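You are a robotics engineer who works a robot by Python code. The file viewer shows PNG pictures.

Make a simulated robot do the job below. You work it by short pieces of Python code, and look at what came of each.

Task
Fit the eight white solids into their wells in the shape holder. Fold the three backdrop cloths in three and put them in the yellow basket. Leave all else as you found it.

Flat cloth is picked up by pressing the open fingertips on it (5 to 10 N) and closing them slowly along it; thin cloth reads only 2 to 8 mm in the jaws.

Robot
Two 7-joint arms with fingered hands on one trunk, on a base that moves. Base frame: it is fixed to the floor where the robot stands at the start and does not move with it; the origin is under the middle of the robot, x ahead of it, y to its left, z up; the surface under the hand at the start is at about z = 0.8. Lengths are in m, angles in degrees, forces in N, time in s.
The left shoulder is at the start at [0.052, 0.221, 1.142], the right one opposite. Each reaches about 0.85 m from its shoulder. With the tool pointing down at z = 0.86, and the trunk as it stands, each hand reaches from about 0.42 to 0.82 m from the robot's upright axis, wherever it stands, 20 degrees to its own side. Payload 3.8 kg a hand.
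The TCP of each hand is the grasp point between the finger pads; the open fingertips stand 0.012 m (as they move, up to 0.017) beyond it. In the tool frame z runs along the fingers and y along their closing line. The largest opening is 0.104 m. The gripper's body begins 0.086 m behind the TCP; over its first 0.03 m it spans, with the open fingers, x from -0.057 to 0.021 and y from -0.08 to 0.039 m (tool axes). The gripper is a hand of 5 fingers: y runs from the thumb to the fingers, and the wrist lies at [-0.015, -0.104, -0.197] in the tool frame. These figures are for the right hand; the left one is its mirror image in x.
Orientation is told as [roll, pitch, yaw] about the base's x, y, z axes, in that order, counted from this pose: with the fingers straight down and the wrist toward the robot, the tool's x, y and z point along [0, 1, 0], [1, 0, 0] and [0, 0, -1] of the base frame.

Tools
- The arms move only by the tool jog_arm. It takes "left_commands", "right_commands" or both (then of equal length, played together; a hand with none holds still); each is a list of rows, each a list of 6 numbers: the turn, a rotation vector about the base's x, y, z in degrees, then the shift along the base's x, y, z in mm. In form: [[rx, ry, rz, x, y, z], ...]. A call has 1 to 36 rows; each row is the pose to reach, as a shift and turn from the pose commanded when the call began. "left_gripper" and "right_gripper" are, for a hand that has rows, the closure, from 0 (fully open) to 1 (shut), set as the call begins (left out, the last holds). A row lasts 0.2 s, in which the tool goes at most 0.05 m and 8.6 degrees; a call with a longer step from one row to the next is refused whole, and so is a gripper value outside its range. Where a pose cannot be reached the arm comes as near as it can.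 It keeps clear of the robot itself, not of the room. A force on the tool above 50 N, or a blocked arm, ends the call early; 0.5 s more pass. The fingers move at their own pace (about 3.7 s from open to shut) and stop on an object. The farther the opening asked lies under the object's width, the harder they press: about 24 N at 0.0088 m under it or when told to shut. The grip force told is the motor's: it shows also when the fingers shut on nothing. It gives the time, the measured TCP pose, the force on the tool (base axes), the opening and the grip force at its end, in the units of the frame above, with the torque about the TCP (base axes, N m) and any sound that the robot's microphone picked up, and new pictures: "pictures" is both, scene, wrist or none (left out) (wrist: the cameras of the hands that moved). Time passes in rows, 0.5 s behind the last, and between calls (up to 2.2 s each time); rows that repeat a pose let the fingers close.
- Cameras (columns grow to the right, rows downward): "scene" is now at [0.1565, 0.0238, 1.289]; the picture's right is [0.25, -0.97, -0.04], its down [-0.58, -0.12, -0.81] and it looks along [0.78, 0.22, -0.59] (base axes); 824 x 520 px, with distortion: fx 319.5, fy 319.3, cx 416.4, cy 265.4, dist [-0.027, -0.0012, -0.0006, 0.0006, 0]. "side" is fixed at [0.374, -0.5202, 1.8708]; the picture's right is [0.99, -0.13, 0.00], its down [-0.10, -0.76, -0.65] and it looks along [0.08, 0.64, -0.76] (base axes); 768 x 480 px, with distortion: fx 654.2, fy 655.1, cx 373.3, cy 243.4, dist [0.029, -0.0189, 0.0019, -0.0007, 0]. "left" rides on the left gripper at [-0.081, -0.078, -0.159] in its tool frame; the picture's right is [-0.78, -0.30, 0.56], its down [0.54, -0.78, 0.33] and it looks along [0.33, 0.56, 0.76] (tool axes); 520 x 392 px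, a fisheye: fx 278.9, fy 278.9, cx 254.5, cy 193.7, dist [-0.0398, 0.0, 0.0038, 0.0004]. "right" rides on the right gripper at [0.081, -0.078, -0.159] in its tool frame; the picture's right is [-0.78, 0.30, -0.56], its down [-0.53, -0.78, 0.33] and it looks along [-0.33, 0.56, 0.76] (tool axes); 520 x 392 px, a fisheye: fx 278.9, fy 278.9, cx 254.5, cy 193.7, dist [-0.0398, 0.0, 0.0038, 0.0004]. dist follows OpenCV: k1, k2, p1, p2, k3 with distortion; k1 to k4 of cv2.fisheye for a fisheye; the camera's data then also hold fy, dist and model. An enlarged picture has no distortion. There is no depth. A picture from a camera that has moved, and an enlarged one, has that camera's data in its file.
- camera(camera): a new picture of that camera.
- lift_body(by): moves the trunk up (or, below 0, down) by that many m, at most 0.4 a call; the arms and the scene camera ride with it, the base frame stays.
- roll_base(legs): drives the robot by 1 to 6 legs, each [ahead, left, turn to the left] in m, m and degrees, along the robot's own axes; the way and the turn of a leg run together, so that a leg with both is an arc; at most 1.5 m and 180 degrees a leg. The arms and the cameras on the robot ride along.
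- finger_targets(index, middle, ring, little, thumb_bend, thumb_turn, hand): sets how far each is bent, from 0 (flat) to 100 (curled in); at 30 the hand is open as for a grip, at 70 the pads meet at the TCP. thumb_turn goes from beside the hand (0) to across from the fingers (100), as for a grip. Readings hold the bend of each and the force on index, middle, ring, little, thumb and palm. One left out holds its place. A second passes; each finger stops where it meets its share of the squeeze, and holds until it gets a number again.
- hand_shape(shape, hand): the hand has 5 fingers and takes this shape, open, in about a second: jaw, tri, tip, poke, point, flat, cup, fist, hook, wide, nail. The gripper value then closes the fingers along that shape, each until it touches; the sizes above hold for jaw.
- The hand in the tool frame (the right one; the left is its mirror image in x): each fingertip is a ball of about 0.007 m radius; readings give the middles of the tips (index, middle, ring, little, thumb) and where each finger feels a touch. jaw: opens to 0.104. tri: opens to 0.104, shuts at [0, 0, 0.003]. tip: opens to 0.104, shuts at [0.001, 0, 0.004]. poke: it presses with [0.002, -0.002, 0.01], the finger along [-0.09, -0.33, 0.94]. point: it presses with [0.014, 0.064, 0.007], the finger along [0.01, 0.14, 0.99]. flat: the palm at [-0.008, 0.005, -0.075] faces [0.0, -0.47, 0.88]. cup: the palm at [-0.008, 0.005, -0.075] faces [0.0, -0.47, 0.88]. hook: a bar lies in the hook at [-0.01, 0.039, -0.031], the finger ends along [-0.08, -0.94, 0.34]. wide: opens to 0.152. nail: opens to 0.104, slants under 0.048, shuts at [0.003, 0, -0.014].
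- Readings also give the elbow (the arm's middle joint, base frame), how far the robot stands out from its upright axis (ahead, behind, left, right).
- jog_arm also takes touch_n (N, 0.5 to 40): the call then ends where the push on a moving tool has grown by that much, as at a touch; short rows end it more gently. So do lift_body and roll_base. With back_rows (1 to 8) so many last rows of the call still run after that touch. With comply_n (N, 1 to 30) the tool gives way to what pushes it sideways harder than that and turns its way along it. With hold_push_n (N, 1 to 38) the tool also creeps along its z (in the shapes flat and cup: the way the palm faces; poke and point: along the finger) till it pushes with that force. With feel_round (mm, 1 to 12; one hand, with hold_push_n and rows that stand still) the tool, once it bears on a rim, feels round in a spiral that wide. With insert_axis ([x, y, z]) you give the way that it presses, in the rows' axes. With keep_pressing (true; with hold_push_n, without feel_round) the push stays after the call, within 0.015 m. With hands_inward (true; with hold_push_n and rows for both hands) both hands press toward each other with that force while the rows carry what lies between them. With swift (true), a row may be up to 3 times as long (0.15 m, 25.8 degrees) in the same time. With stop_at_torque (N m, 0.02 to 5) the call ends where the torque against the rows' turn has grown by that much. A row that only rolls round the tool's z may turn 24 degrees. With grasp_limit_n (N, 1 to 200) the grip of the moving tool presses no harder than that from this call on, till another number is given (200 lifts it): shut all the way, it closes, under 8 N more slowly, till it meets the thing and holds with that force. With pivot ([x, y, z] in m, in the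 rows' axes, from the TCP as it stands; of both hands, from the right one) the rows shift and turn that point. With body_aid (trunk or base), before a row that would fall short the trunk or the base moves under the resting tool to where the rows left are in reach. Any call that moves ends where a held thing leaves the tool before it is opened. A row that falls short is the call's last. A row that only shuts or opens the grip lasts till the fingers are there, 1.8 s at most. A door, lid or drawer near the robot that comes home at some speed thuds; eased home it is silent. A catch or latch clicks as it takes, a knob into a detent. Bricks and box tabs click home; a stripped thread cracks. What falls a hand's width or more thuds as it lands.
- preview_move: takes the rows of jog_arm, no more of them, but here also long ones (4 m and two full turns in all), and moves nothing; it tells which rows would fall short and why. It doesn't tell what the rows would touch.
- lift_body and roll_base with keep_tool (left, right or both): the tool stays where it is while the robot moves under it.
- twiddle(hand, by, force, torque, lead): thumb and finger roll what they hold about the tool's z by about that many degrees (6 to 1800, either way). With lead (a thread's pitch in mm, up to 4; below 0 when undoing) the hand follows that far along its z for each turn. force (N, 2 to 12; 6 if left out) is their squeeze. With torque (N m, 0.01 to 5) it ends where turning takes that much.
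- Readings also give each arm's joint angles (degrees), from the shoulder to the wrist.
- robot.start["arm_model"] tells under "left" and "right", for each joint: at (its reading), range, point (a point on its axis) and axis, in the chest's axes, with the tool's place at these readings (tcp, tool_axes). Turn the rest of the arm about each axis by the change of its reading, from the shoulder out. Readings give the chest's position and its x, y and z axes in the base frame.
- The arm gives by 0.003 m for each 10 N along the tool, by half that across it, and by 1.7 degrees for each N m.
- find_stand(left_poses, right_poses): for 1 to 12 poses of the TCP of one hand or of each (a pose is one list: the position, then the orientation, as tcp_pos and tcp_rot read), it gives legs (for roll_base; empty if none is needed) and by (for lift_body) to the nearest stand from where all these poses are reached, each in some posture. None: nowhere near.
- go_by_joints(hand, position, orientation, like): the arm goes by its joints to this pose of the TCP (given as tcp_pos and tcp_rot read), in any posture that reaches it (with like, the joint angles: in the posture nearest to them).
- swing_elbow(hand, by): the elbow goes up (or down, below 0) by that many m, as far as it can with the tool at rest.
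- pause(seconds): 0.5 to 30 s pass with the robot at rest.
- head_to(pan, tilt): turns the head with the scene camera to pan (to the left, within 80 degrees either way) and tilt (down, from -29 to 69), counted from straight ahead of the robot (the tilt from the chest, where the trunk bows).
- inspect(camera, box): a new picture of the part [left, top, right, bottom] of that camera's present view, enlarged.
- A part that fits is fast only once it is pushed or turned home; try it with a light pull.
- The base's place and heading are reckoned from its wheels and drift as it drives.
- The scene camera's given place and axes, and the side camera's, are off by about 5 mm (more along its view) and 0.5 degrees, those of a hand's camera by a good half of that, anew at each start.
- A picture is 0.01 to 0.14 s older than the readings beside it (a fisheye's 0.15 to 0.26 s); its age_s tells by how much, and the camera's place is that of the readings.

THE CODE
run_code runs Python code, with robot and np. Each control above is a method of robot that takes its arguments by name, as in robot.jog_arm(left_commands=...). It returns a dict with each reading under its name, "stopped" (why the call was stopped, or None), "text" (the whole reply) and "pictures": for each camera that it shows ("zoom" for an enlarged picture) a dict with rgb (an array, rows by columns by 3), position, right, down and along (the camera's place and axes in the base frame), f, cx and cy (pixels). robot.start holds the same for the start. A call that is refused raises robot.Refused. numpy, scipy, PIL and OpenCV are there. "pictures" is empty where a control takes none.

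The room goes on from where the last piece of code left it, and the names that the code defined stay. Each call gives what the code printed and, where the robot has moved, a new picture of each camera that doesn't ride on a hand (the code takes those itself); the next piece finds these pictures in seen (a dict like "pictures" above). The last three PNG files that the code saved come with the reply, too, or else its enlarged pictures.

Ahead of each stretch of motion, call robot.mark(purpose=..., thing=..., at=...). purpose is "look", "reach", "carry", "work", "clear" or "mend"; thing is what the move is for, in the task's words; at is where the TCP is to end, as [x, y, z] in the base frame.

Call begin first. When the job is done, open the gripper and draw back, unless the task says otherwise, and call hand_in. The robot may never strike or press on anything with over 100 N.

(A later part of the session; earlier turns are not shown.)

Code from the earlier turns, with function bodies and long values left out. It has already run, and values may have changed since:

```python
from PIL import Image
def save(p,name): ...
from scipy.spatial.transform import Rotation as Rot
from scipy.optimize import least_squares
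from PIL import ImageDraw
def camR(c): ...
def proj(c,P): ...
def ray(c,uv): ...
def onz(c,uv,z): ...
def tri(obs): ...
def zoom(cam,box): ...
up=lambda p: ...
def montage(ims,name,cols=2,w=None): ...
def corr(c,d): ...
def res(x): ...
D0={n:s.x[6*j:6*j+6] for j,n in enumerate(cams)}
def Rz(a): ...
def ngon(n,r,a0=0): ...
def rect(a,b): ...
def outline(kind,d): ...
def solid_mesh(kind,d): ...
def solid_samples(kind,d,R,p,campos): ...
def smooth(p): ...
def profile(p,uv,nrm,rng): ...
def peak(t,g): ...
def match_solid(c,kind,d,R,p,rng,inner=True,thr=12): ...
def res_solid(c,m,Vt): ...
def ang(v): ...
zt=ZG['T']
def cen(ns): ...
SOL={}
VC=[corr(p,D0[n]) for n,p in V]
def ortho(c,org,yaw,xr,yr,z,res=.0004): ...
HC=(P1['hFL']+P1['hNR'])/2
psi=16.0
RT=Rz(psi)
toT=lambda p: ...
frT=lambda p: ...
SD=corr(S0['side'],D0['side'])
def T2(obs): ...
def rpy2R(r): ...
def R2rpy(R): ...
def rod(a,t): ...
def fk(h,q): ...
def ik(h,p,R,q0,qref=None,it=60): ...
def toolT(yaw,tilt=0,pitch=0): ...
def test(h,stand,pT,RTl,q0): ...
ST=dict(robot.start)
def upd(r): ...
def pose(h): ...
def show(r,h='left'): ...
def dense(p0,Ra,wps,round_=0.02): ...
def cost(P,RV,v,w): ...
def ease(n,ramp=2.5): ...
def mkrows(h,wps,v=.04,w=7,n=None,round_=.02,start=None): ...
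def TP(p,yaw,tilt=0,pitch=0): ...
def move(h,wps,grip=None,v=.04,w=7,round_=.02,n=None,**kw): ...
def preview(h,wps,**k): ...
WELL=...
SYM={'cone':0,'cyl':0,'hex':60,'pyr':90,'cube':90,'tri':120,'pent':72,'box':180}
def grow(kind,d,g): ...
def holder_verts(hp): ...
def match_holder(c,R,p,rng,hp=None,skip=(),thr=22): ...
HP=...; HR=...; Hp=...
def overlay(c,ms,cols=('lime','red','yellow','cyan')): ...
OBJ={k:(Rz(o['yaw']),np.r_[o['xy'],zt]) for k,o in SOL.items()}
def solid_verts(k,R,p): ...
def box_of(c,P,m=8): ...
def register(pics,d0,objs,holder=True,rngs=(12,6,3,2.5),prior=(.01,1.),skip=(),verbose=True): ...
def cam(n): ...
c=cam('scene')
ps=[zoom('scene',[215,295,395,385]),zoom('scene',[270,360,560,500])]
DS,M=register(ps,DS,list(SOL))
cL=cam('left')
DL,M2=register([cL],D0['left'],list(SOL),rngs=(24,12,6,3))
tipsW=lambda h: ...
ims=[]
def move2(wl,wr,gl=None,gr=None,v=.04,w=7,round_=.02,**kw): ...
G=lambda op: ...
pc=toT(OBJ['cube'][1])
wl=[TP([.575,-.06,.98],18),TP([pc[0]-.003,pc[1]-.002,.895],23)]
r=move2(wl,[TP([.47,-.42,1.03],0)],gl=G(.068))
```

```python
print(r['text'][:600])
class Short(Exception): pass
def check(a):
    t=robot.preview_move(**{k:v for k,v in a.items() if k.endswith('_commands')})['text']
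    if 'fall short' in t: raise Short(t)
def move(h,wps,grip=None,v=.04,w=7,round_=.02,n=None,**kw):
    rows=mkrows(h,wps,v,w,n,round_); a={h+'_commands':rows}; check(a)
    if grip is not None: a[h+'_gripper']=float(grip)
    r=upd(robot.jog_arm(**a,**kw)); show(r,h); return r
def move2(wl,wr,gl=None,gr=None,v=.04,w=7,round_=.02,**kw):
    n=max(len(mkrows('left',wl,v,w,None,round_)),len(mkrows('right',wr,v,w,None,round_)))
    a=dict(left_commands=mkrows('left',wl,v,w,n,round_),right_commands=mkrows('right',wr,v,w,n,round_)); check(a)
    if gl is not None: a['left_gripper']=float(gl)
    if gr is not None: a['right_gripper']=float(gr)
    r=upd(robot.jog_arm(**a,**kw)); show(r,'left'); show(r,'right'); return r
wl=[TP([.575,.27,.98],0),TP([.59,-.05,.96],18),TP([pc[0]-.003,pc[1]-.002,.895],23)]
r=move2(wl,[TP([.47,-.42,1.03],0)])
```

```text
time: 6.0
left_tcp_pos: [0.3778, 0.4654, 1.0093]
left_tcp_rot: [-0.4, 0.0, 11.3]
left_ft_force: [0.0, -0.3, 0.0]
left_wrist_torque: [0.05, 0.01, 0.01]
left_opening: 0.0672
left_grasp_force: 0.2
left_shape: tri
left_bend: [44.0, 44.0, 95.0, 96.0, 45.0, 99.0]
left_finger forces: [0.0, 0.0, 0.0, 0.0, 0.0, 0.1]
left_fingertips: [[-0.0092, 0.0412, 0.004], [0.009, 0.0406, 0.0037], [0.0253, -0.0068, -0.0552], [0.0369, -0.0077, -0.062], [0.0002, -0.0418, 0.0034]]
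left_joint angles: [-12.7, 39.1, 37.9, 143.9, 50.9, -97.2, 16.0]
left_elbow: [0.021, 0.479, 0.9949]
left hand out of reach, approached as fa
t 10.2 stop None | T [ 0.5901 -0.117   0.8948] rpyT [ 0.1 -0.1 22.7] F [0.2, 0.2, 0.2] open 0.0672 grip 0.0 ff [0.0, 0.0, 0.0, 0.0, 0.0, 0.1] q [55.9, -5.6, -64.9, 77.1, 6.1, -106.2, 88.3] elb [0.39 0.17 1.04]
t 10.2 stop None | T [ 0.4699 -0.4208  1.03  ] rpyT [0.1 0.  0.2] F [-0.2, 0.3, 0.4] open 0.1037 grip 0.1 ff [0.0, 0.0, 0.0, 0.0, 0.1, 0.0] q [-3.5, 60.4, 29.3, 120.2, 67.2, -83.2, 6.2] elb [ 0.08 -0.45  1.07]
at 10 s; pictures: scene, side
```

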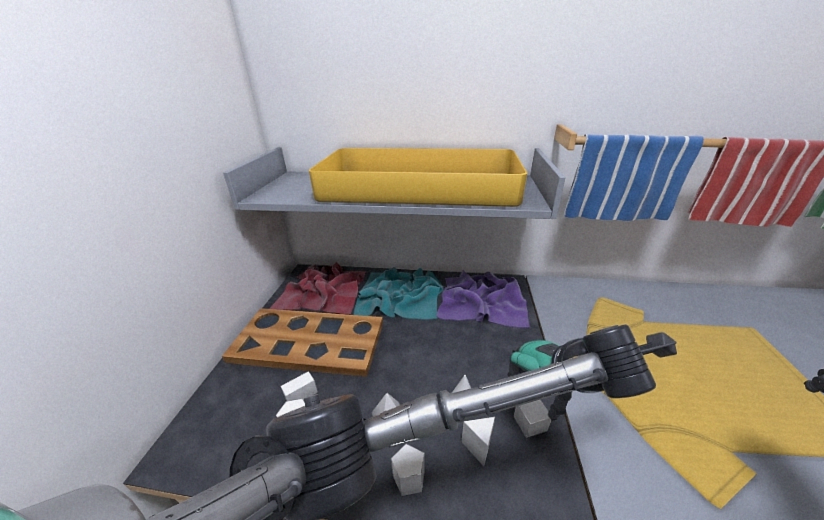

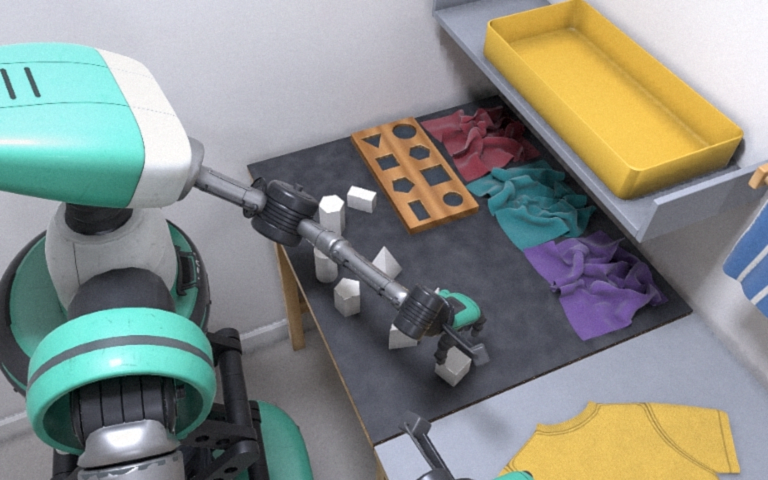

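```python
cL=cam('left'); DL,M2=register([cL],np.array([.005,.002,0,0,0,0]),['cube','tri','cone','pent'],holder=False,rngs=(40,24,12,6,3))
p,R=pose('left'); print('cam in tool',(cL['position']-p)@R, camR(cL)@R)
def true_tool(c,d,h='left'):
    p,R=pose(h); Q=Rot.from_rotvec(d[3:]).as_matrix(); return Q@(p-c['position'])+c['position']+d[:3],Q@R
pt,Rt=true_tool(cL,DL); print('tool by camera - told (tool axes)',((pt-p)@R*1000).round(1))
tp=tipsW('left'); zsd=corr(zoom('side',box_of(SD,tp,25)),D0['side'])
tp2=np.array(ST['left_fingertips'])@Rt.T+pt
zl=zoom('left',box_of(cL,tp[[0,1,4]],35))
def circ(c,P,r,col,im):
    d=ImageDraw.Draw(im)
    for q,(u,v) in zip(P,proj(c,P)):
        rr=r*c['f']/((q-c['position'])@camR(c)[2]); d.ellipse([u-rr,v-rr,u+rr,v+rr],outline=col)
    return im
a=circ(zsd,tp2[[0,1,4]],.007,'red',circ(zsd,tp[[0,1,4]],.007,'lime',Image.fromarray(zsd['rgb']).copy()))
b=circ(zl,tp[[0,1,4]],.007,'lime',Image.fromarray(zl['rgb']).copy())
montage([a,b],'b.png',w=1900)
montage([overlay(cL,[np.concatenate([m['uv'] for _,m,_ in M2])]).resize((1040,784))],'a.png',1)
```

```text
reg [ 7.9  6.6 -4.1] [0.17 0.2  0.55] n 204 med 0.13 inl 0.99
cam in tool [-0.0804 -0.0792 -0.1597] [[-0.7757 -0.2964  0.5573]
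 [ 0.5348 -0.7774  0.331 ]
 [ 0.3351  0.5548  0.7615]]
tool by camera - told (tool axes) [1.7 9.4 3.8]
at 10 s; pictures: b.png, a.png
```

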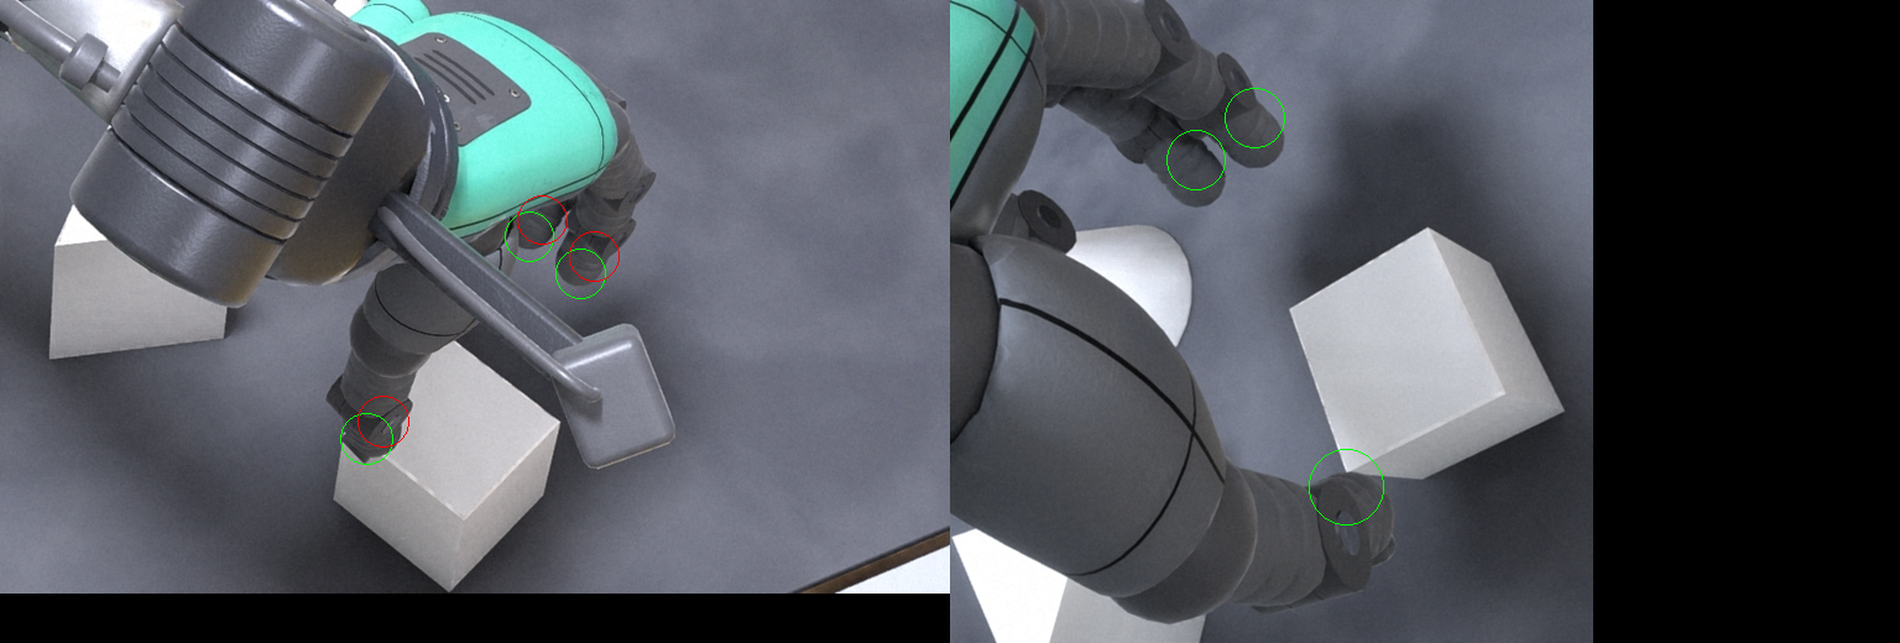

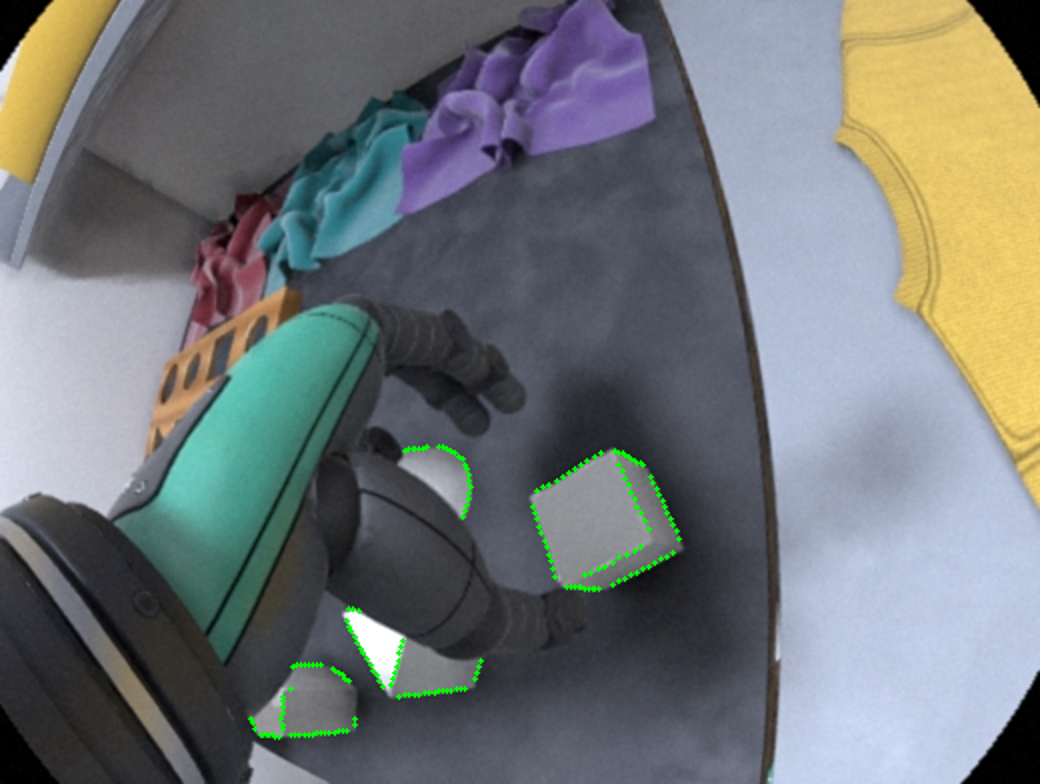

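```python
sc=1900/1536
def f(m):
    r=list((proj(zl,tp[:2]+R@m)-proj(zl,tp[:2])-np.array([[0,19],[0,16]])/sc).ravel()/2)
    r+=list((proj(zsd,tp2[[0]]+Rt@m)-np.array([[582,263]])/sc).ravel()/3)
    r+=list((proj(zsd,tp2[[1]]+Rt@m)-np.array([[533,226]])/sc).ravel()/4)
    return np.r_[r,m/.004]
s=least_squares(f,np.zeros(3),x_scale=.001); MO={'left':s.x}; print('mount offset',s.x*1000,s.fun.round(1))
def tool_w(c,d,h='left'):
    pt,Rt=true_tool(c,d,h); return pt+Rt@MO[h],Rt
pt,Rt=tool_w(cL,DL); print('true-told',(pt-p)*1000, 'T',toT(pt-p)*1000)
print('cube in tool',(OBJ['cube'][1]-pt)@Rt*1000, R2rpy(RT.T@Rt), SOL['cube']['yaw']-psi)
```

```text
mount offset [ 1.8952 -3.4103  0.9804] [ 0.2 -0.8  0.1  0.3 -0.2 -0.2 -0.7 -0.1  0.5 -0.9  0.2]
true-told [ 2.4552  6.4848 -4.7724] T [ 4.1475  5.5568 -4.7724]
cube in tool [-3.3946 -2.805  88.4813] [ 0.3608 -0.0551 23.2477] 23.0142617426727
at 10 s; pictures: none, as the robot has not moved
```

```python
OFF={'left':(pt-p,Rt@R.T)}   # true minus told, as last measured
def truepose(h):
    p,R=pose(h); o=OFF.get(h,(np.zeros(3),np.eye(3))); return p+o[0],o[1]@R
def move(h,wps,grip=None,v=.04,w=7,round_=.02,n=None,hold=0,**kw):
    rows=mkrows(h,wps,v,w,n,round_,start=truepose(h)); rows+=[rows[-1]]*hold; a={h+'_commands':rows}; check(a)
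    if grip is not None: a[h+'_gripper']=float(grip)
    r=upd(robot.jog_arm(**a,**kw)); show(r,h); return r
def grip(h,g,n=1,**kw):
    r=upd(robot.jog_arm(**{h+'_commands':[[0]*6]*n,h+'_gripper':float(g)},**kw)); show(r,h); return r
def extra(r):
    keys=set(k for k in r if k not in('text','pictures','stopped'))
    for l in r['text'].split('\n'):
        if l.split(':')[0] not in keys: print('   >>',l)
r=move('left',[TP([pc[0],pc[1],.834],23)],v=.025)
r=grip('left',1,grasp_limit_n=12); extra(r); print(ST['left_fingertips'])
```

```text
t 11.5 stop None | T [ 0.5889 -0.1207  0.8387] rpyT [-0.3  0.1 22.6] F [-0.1, 0.1, 0.2] open 0.0672 grip 0.0 ff [0.1, 0.0, 0.0, 0.1, 0.0, 0.0] q [59.2, -3.8, -76.4, 71.4, 15.0, -97.8, 97.8] elb [0.4  0.17 1.04]
t 13.4 stop None | T [ 0.5891 -0.1203  0.8386] rpyT [-0.3  0.1 22.6] F [0.3, 0.0, 0.4] open 0.0382 grip 11.9 ff [6.1, 5.5, 0.1, 0.0, 11.6, 0.0] q [59.2, -3.8, -76.4, 71.5, 14.9, -97.8, 97.7] elb [0.4  0.17 1.04]
[[-0.0082, 0.0259, 0.0038], [0.0093, 0.026, 0.0041], [0.0256, -0.0069, -0.0598], [0.0368, -0.0079, -0.0662], [-0.0014, -0.0286, 0.0035]]
at 13 s; pictures: scene, side
```

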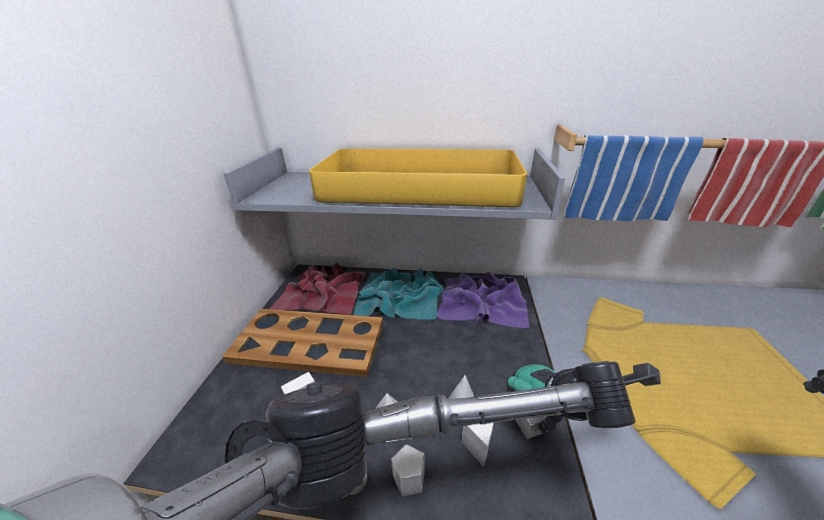

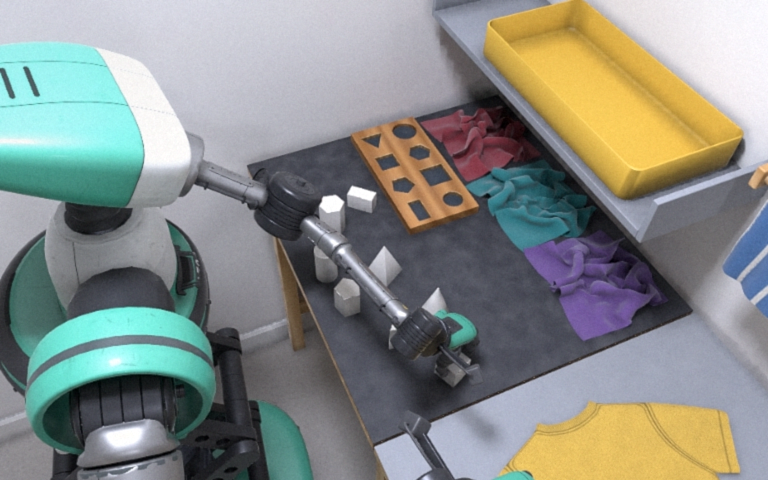

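```python
def fit_obj(cs,k,R,p,rngs=(14,8,4,3),prior=(.004,3.),free=None,verbose=True,masks=None):
    R0_,p0_=R.copy(),p.copy(); x=np.zeros(6); d=SOL[k]['d']; Vl=solid_mesh(k,d)[0]; h=np.array([0,0,d[-1]/2])
    def po(x):
        Rn=Rot.from_rotvec(x[3:]).as_matrix()@R0_; return Rn,p0_+R0_@h-Rn@h+x[:3]
    for rng in rngs:
        Rn,pn=po(x); M=[(c,match_solid(c,k,d,Rn,pn,max(2,rng*min(1.5,c['f']/1000)),inner=rng<5)) for c in cs]
        def f(x):
            Rn,pn=po(x); Vt=Vl@Rn.T+pn
            pr=[x[:3]/prior[0],x[3:]/np.radians(prior[1])]
            if SYM[k]==0: pr.append([x[5]*1000])
            return np.concatenate([res_solid(c,m,Vt) for c,m in M]+pr)
        s=least_squares(f,x,loss='cauchy',f_scale=max(.6,rng/4),x_scale=.001); x=s.x
    if verbose: print('obj',k,(x[:3]*1000).round(1),np.degrees(x[3:]).round(2),'n',[len(m['i']) for c,m in M],'med %.2f'%np.median(np.abs(s.fun)),'inl %.2f'%np.mean(np.abs(s.fun)<1))
    return po(x)+(M,)
def cam_from_tool(c,h='left'):
    """hand camera put where it is if the tool stands at truepose"""
    p,R=pose(h); pt,Rt=truepose(h); Q=Rt@R.T
    pos=Q@(c['position']-p)+pt-Rt@MO[h]
    return np.r_[pos-c['position'],Rot.from_matrix(Q).as_rotvec()]
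HELD={}
def in_hand(k,R,p,show_=True):
    c=cam('left'); d=cam_from_tool(c); z=zoom('left',box_of(corr(c,d),solid_verts(k,R,p),15))
    Rn,pn,M=fit_obj([corr(z,d)],k,R,p); pt,Rt=truepose('left')
    HELD.update(k=k,R=Rt.T@Rn,p=Rt.T@(pn-pt)); print('in tool',HELD['p']*1000,'obj rpy',Rot.from_matrix(RT.T@Rn).as_euler('xyz',degrees=True).round(1))
    if show_: montage([overlay(z,[M[0][1]['alluv'],M[0][1]['uv']],('red','lime'))],'a.png',1)
in_hand('cube',*OBJ['cube'])
def well_pose(k,Rnow,dz=0,yaw_hint=None):
    x,y,a=WELL[k]; p=Hp+HR@[x,y,dz]; a0=ang(HR[:,0])+a; cur=ang(Rnow[:,0]) if yaw_hint is None else yaw_hint
    a1=cur if SYM[k]==0 else a0+np.round((cur-a0)/SYM[k])*SYM[k]
    return Rz(a1),p
def tool_for(Ro,po):
    Rt=Ro@HELD['R'].T; return po-Rt@HELD['p'],Rt
def hover(k,yawT,dz):
    Rn=RT@toolT(yawT)@HELD['R'] if np.isscalar(yawT) else yawT@HELD['R']
    return tool_for(*well_pose(k,Rn,dz))
g=hover('cube',0,.016); print(toT(g[0]),R2rpy(RT.T@g[1]))
```

```text
obj cube [-1.5 -1.6 -1.4] [-0.42  0.3  -0.12] n [64] med 0.11 inl 1.00
in tool [-0.4965 -2.7441 33.7284] obj rpy [-0.1  0.5 22.9]
[0.7093 0.4237 0.8731] [ 0.0955 -0.3504  0.3503]
at 13 s; pictures: a.png
```

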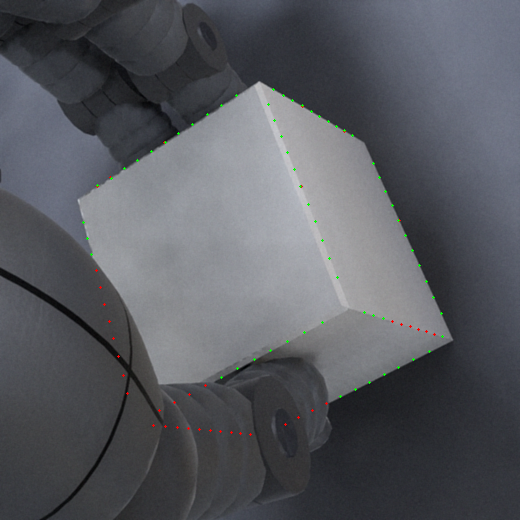

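```python
robot.mark(purpose='carry',thing='white cube',at=list(g[0]-[0,0,.026]))
gT=toT(g[0])
r=move('left',[TP([pc[0]+.005,pc[1],.885],23),TP([.69,-.07,.92],16),TP([.71,.30,.915],2),(g[0]+[0,0,.02],g[1]),g],round_=.018); extra(r)
PLACED=[]
def held_pose():
    pt,Rt=truepose('left'); return Rt@HELD['R'],pt+Rt@HELD['p']
def measure(use_scene=True,pic=True,rngs=(16,8,4,3)):
    """register hand and scene cameras on the holder, fit the held solid; returns its error to the well"""
    global DS
    k=HELD['k']; c=cam('left'); others=[o for o in OBJ if o!=k]
    d,_=register([c],cam_from_tool(c),others,rngs=(40,24,12,6),skip=PLACED)
    wp=well_pose(k,np.eye(3))[1]; p,R=pose('left'); pt,Rt=tool_w(c,d); OFF['left']=(pt-p,Rt@R.T)
    Ro,po=held_pose(); Vs=solid_verts(k,Ro,po); cw=corr(c,d)
    z1=zoom('left',box_of(cw,np.r_[Vs,wp+np.c_[rect(.07,.07),np.zeros(4)]],8))
    d,Mh=register([c,z1],d,others,rngs=(5,3,2.5),skip=PLACED); pt,Rt=tool_w(c,d); OFF['left']=(pt-p,Rt@R.T)
    cs=[corr(z1,d)]; Ro,po=held_pose(); Ro,po,M=fit_obj(cs,k,Ro,po,rngs=rngs)
    def err(Ro,po,tag):
        Rw,pw=well_pose(k,Ro); print(tag,'base-well T mm',(toT(po-pw)*1000).round(2),'rot T',np.degrees(toT(Rot.from_matrix(Ro@Rw.T).as_rotvec())).round(2))
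    err(Ro,po,'hand only')
    if use_scene:
        s_=cam('scene'); sw=corr(s_,DS); HV=holder_verts(HP)[0]@HR.T+Hp
        za=zoom('scene',box_of(sw,np.r_[HV,Vs],5)); DS,_=register([za,s_],DS,others,rngs=(6,3,2.5),skip=PLACED)
        zb=corr(zoom('side',box_of(SD,np.r_[Vs,wp+np.c_[rect(.1,.1),np.zeros(4)]],8)),D0['side'])
        db,_=register([zb],np.zeros(6),[o for o in others if o in PLACED],rngs=(5,3),prior=(.0005,.03),skip=PLACED,verbose=False)
        cs+=[corr(za,DS),corr(zb,db)]; Ro,po,M=fit_obj(cs,k,Ro,po,rngs=(4,3)); err(Ro,po,'all views')
    HELD.update(R=Rt.T@Ro,p=Rt.T@(po-pt)); print('in tool',HELD['p']*1000,'true-told T',toT(OFF['left'][0])*1000)
    if pic: montage([overlay(c_,[m['uv']]+([np.concatenate([mm['uv'] for pc_,mm,_ in Mh if pc_ is z1]+[np.zeros((0,2))])] if i==0 else [])) for i,(c_,m) in enumerate(M)],'a.png',2)
    return Ro,po
Ro,po=measure()
```

```text
t 17.7 stop None | T [0.7042 0.4182 0.8781] rpyT [-0.2 -0.5 -0.1] F [0.1, -0.3, -0.5] open 0.037 grip 11.3 ff [5.3, 5.3, 0.0, 0.0, 10.6, 0.0] q [55.0, 75.5, -64.0, 88.4, 63.6, -42.5, 28.7] elb [0.29 0.51 1.15]
reg [3.6 6.4 1.3] [-0.03  0.05  0.36] n 323 med 0.29 inl 0.90
reg [4.3 6.2 2. ] [-0.    0.25  0.35] n 348 med 0.26 inl 0.91
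obj cube [-0.4 -0.9 -0.6] [0.65 0.16 0.32] n [70] med 0.11 inl 0.96
hand only base-well T mm [-4.39  1.16 21.21] rot T [0.44 0.06 0.22]
reg [-1.1 -3.   7.8] [ 0.09 -0.2   0.58] n 1285 med 0.23 inl 0.91
obj cube [-0.2 -0.2  0.4] [ 0.15 -0.19  0.12] n [70, 71, 73] med 0.22 inl 0.94
all views base-well T mm [-4.6   1.07 21.64] rot T [ 0.53 -0.16  0.34]
in tool [-1.0799 -3.5466 33.8721] true-told T [1.309  7.3406 0.7489]
at 18 s; pictures: scene, side, a.png
```

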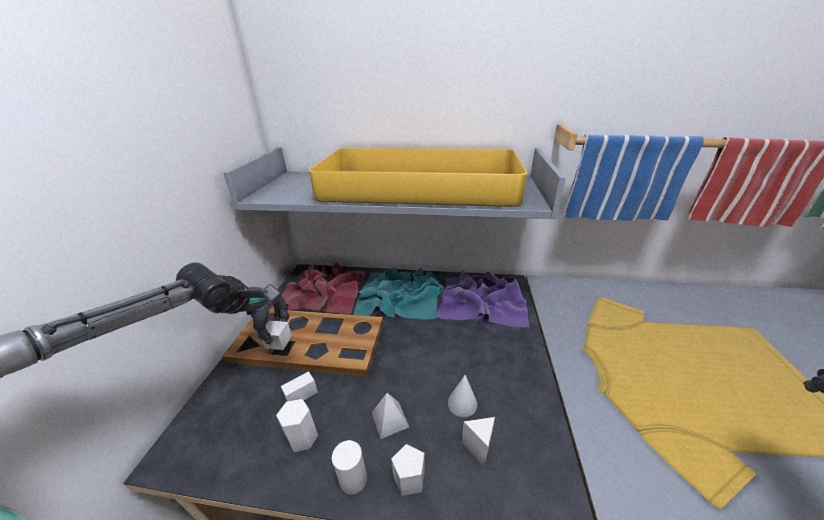

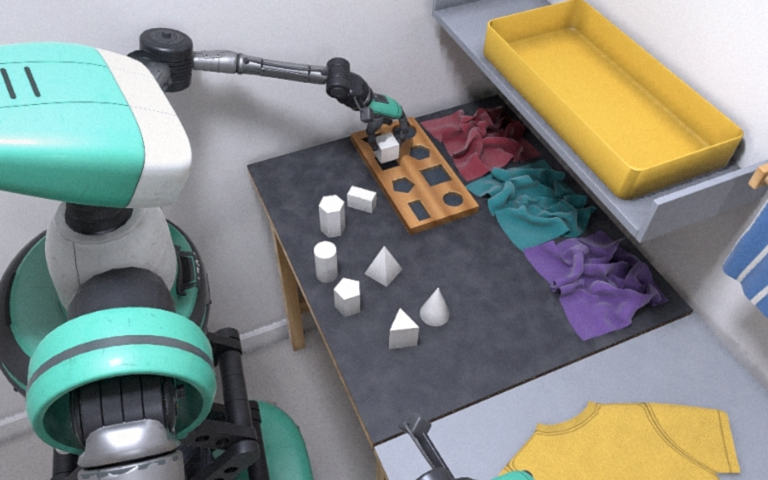

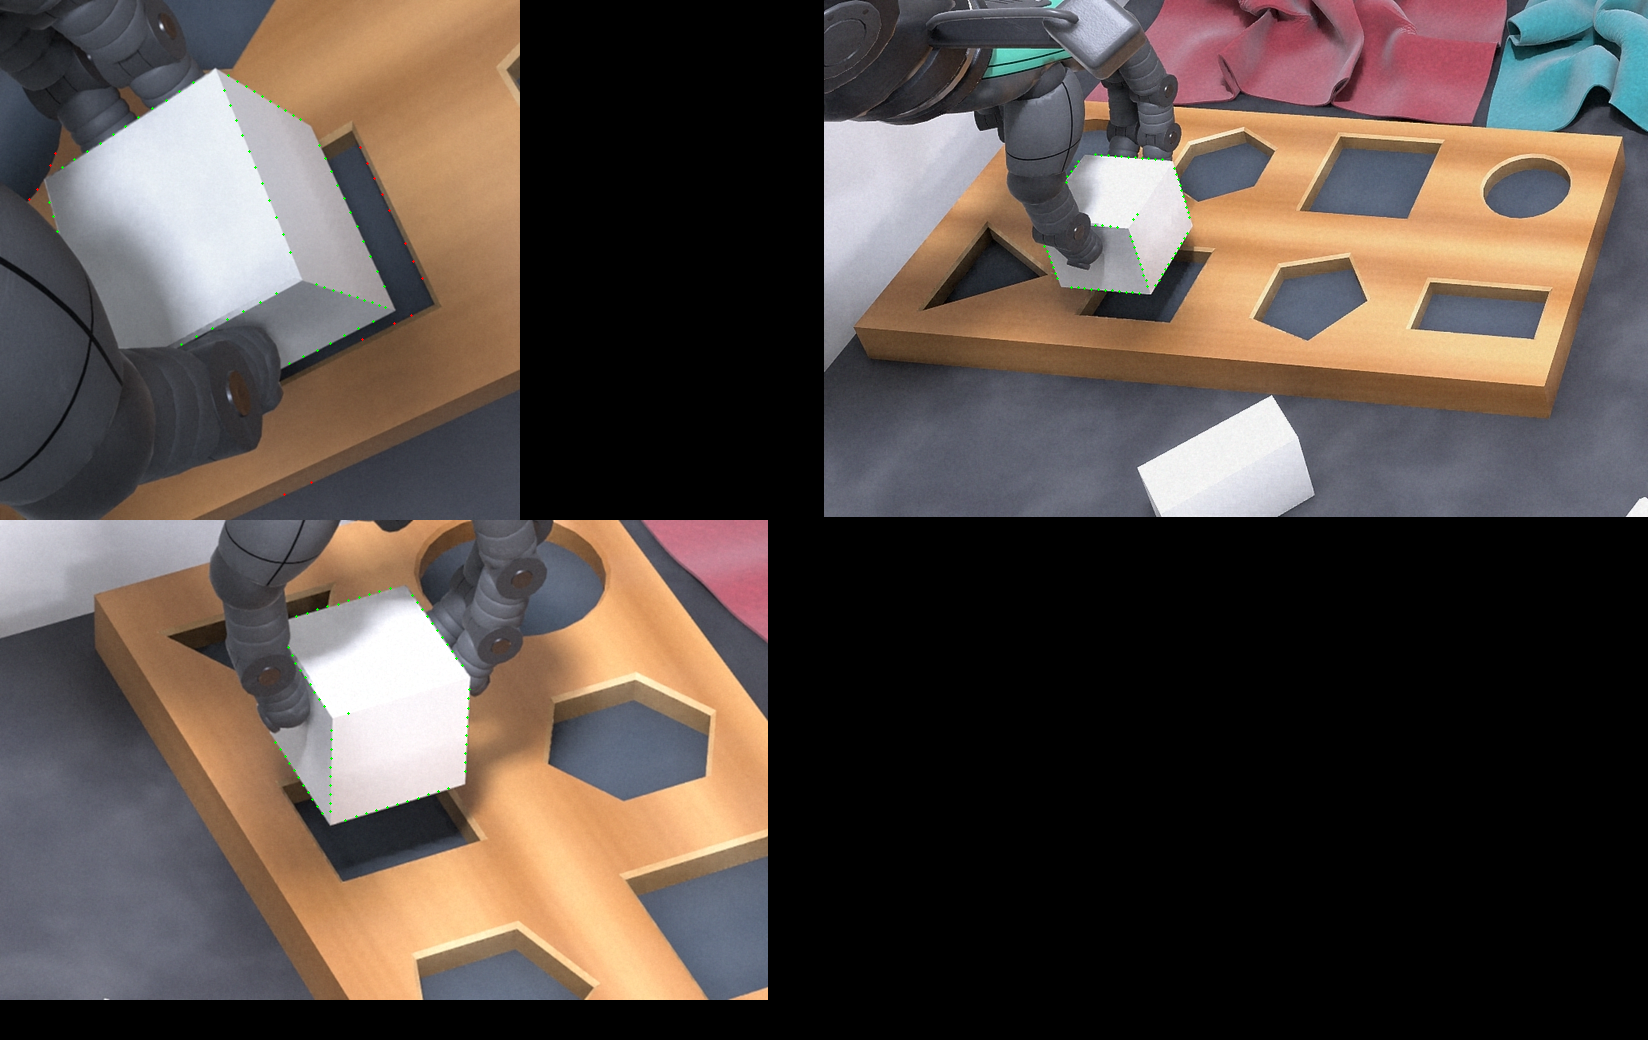

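```python
z=zoom('side',[90,0,300,130]); save(z,'b.png')
r=upd(robot.swing_elbow(hand='left',by=-0.17)); show(r); extra(r)
Ro,po=measure()
```

```text
t 19.7 stop None | T [0.7047 0.4185 0.8781] rpyT [-0.3 -0.6  0. ] F [0.5, 0.0, -0.9] open 0.037 grip 12.6 ff [5.4, 5.3, 0.0, 0.1, 10.5, 0.0] q [20.5, 35.4, 9.7, 88.3, 33.6, -72.1, -1.3] elb [0.28 0.41 0.99]
reg [ 3.1  5.3 -0.9] [-0.2   0.42 -0.08] n 341 med 0.29 inl 0.90
reg [ 3.4  4.9 -0.5] [-0.13  0.52 -0.1 ] n 372 med 0.29 inl 0.90
obj cube [ 0.2  0.1 -0.5] [-0.15  0.2  -0.06] n [68] med 0.11 inl 0.99
hand only base-well T mm [-5.44 -0.41 18.25] rot T [ 0.29  0.26 -0.07]
reg [-1.1 -3.   7.7] [ 0.1  -0.2   0.58] n 1281 med 0.22 inl 0.91
obj cube [ 0.2 -0.4  1.2] [ 0.16 -0.35  0.35] n [54, 70, 71] med 0.46 inl 0.83
all views base-well T mm [-5.19 -0.84 19.44] rot T [ 0.35 -0.12  0.28]
in tool [-1.4705 -3.1254 33.1688] true-told T [-0.0756  5.6159 -2.1779]
at 20 s; pictures: scene, side, b.png, a.png
```

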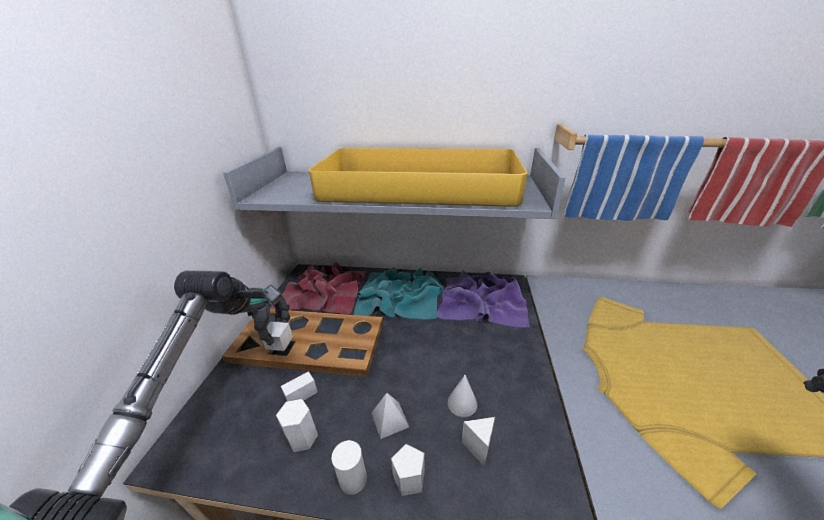

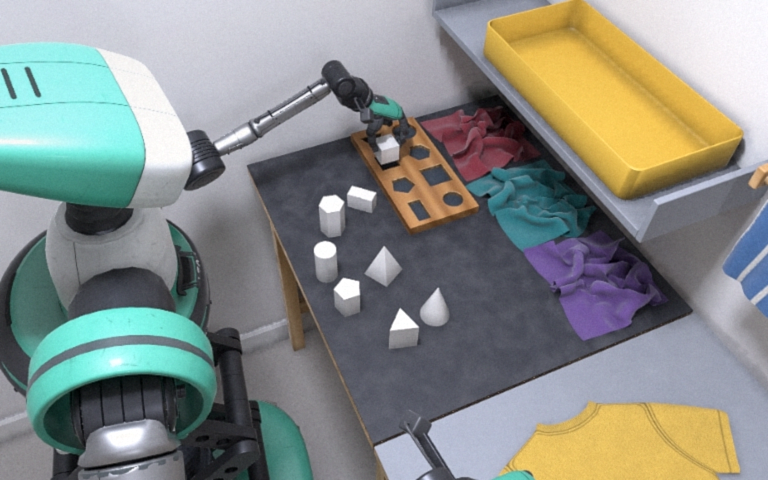

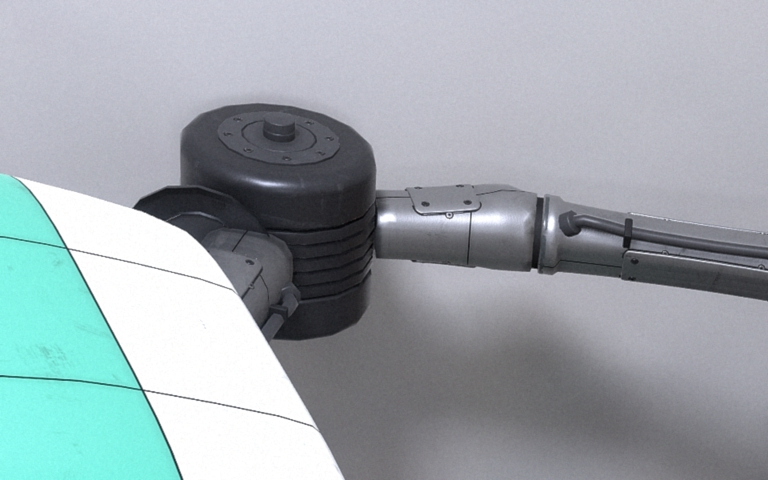

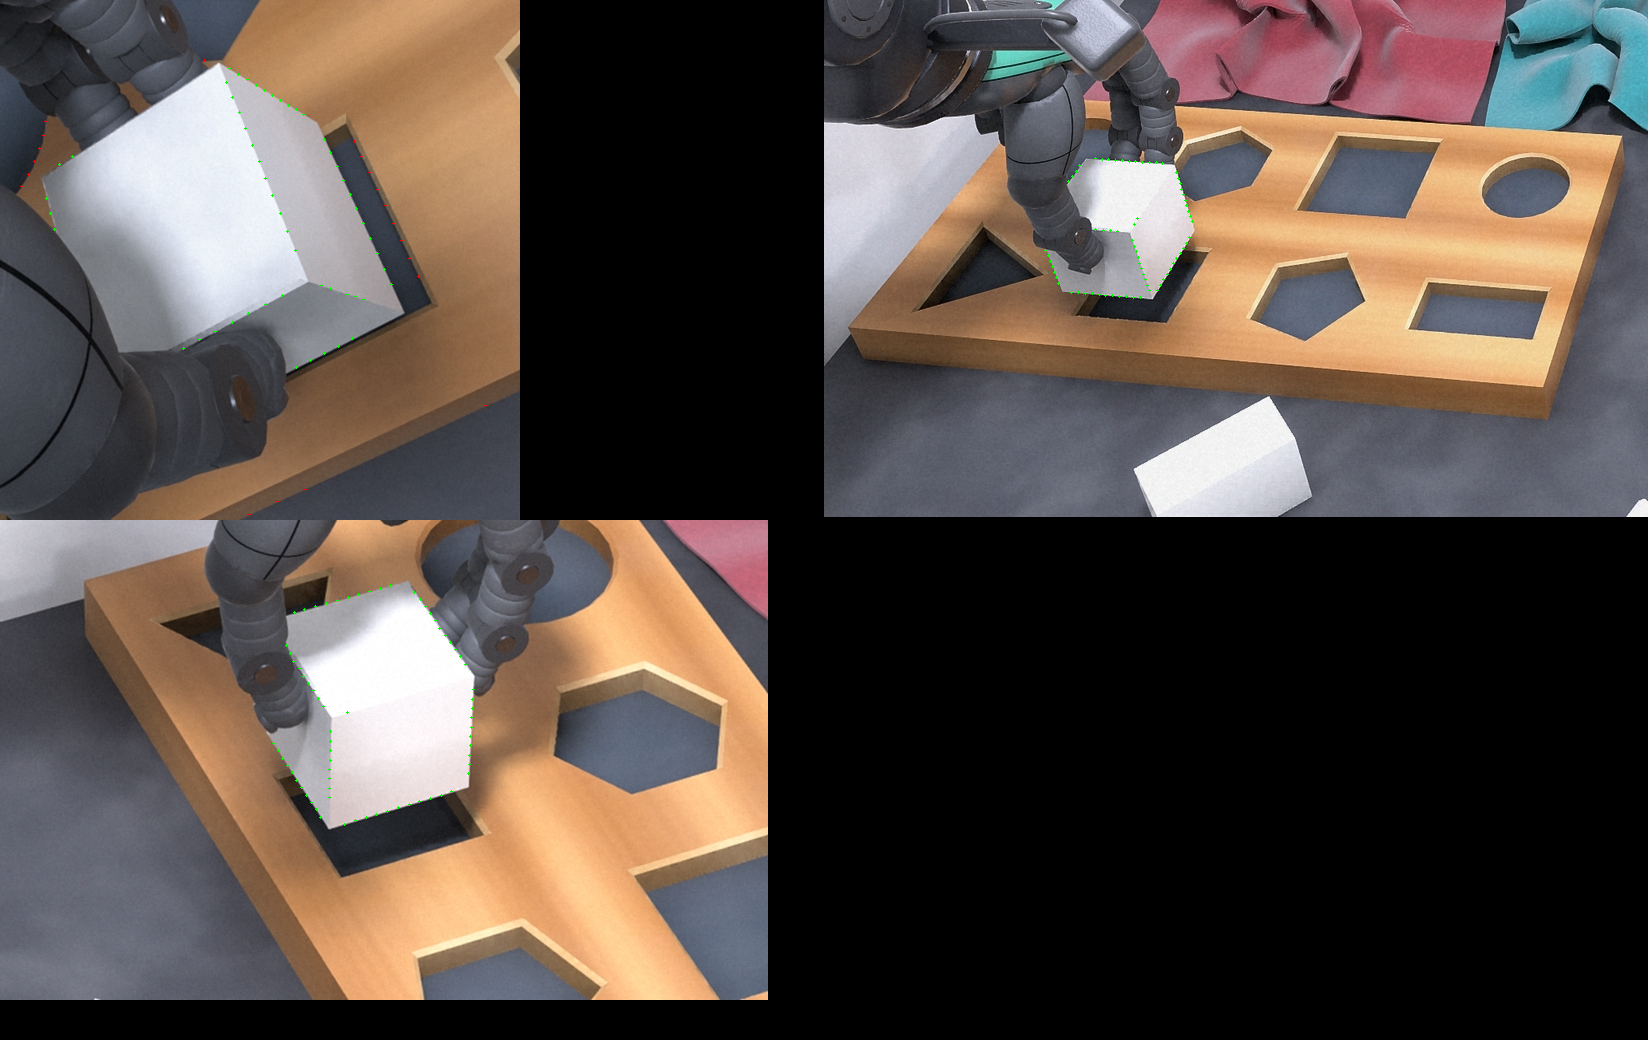

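```python
def insert(touch=5,over=.003):
    k=HELD['k']; Ro,po=held_pose()
    a=tool_for(*well_pose(k,Ro,.006)); b=tool_for(*well_pose(k,Ro,-HP['dep']-over))
    r=move('left',[a,b],v=.005,w=2,round_=.002,touch_n=touch); extra(r)
    Ro,po=held_pose(); print('base above well top (mm)',(po[2]-Hp[2])*1000); return r
r=insert()
Ro,po=measure()
```

```text
t 22.6 stop stopped in row 10 (left hand): the force on the tool changed by as much as was asked; the commanded pose now lies on the row's line, as far along as the tool got | T [0.7106 0.4191 0.8491] rpyT [-0.4 -0.6 -0.4] F [-0.2, 0.0, 0.9] open 0.0373 grip 12.1 ff [6.4, 5.3, 0.2, 0.0, 12.0, 0.0] q [20.6, 34.3, 8.4, 83.7, 33.4, -67.6, -3.3] elb [0.28 0.4  0.98]
base above well top (mm) -9.558782348859985
reg [ 3.6  4.7 -0.2] [-0.24  0.51  0.02] n 278 med 0.23 inl 0.96
reg [ 3.6  4.7 -0.2] [-0.24  0.5  -0.01] n 292 med 0.19 inl 0.98
obj cube [ 1.3  3.4 -3.5] [ 4.5  -0.64 -0.92] n [46] med 0.57 inl 0.67
hand only base-well T mm [  3.49   3.62 -12.94] rot T [ 4.28 -1.96 -0.95]
reg [-1.2 -3.1  7.7] [ 0.1  -0.21  0.58] n 1277 med 0.22 inl 0.91
obj cube [-0.4 -0.6  2. ] [-1.04 -0.27  0.19] n [47, 54, 51] med 1.08 inl 0.47
all views base-well T mm [  2.9    2.8  -10.98] rot T [ 3.21 -1.94 -0.74]
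in tool [ 2.1608 -0.9053 34.6544] true-told T [-0.1101  5.1632 -2.089 ]
at 23 s; pictures: scene, side, a.png
```

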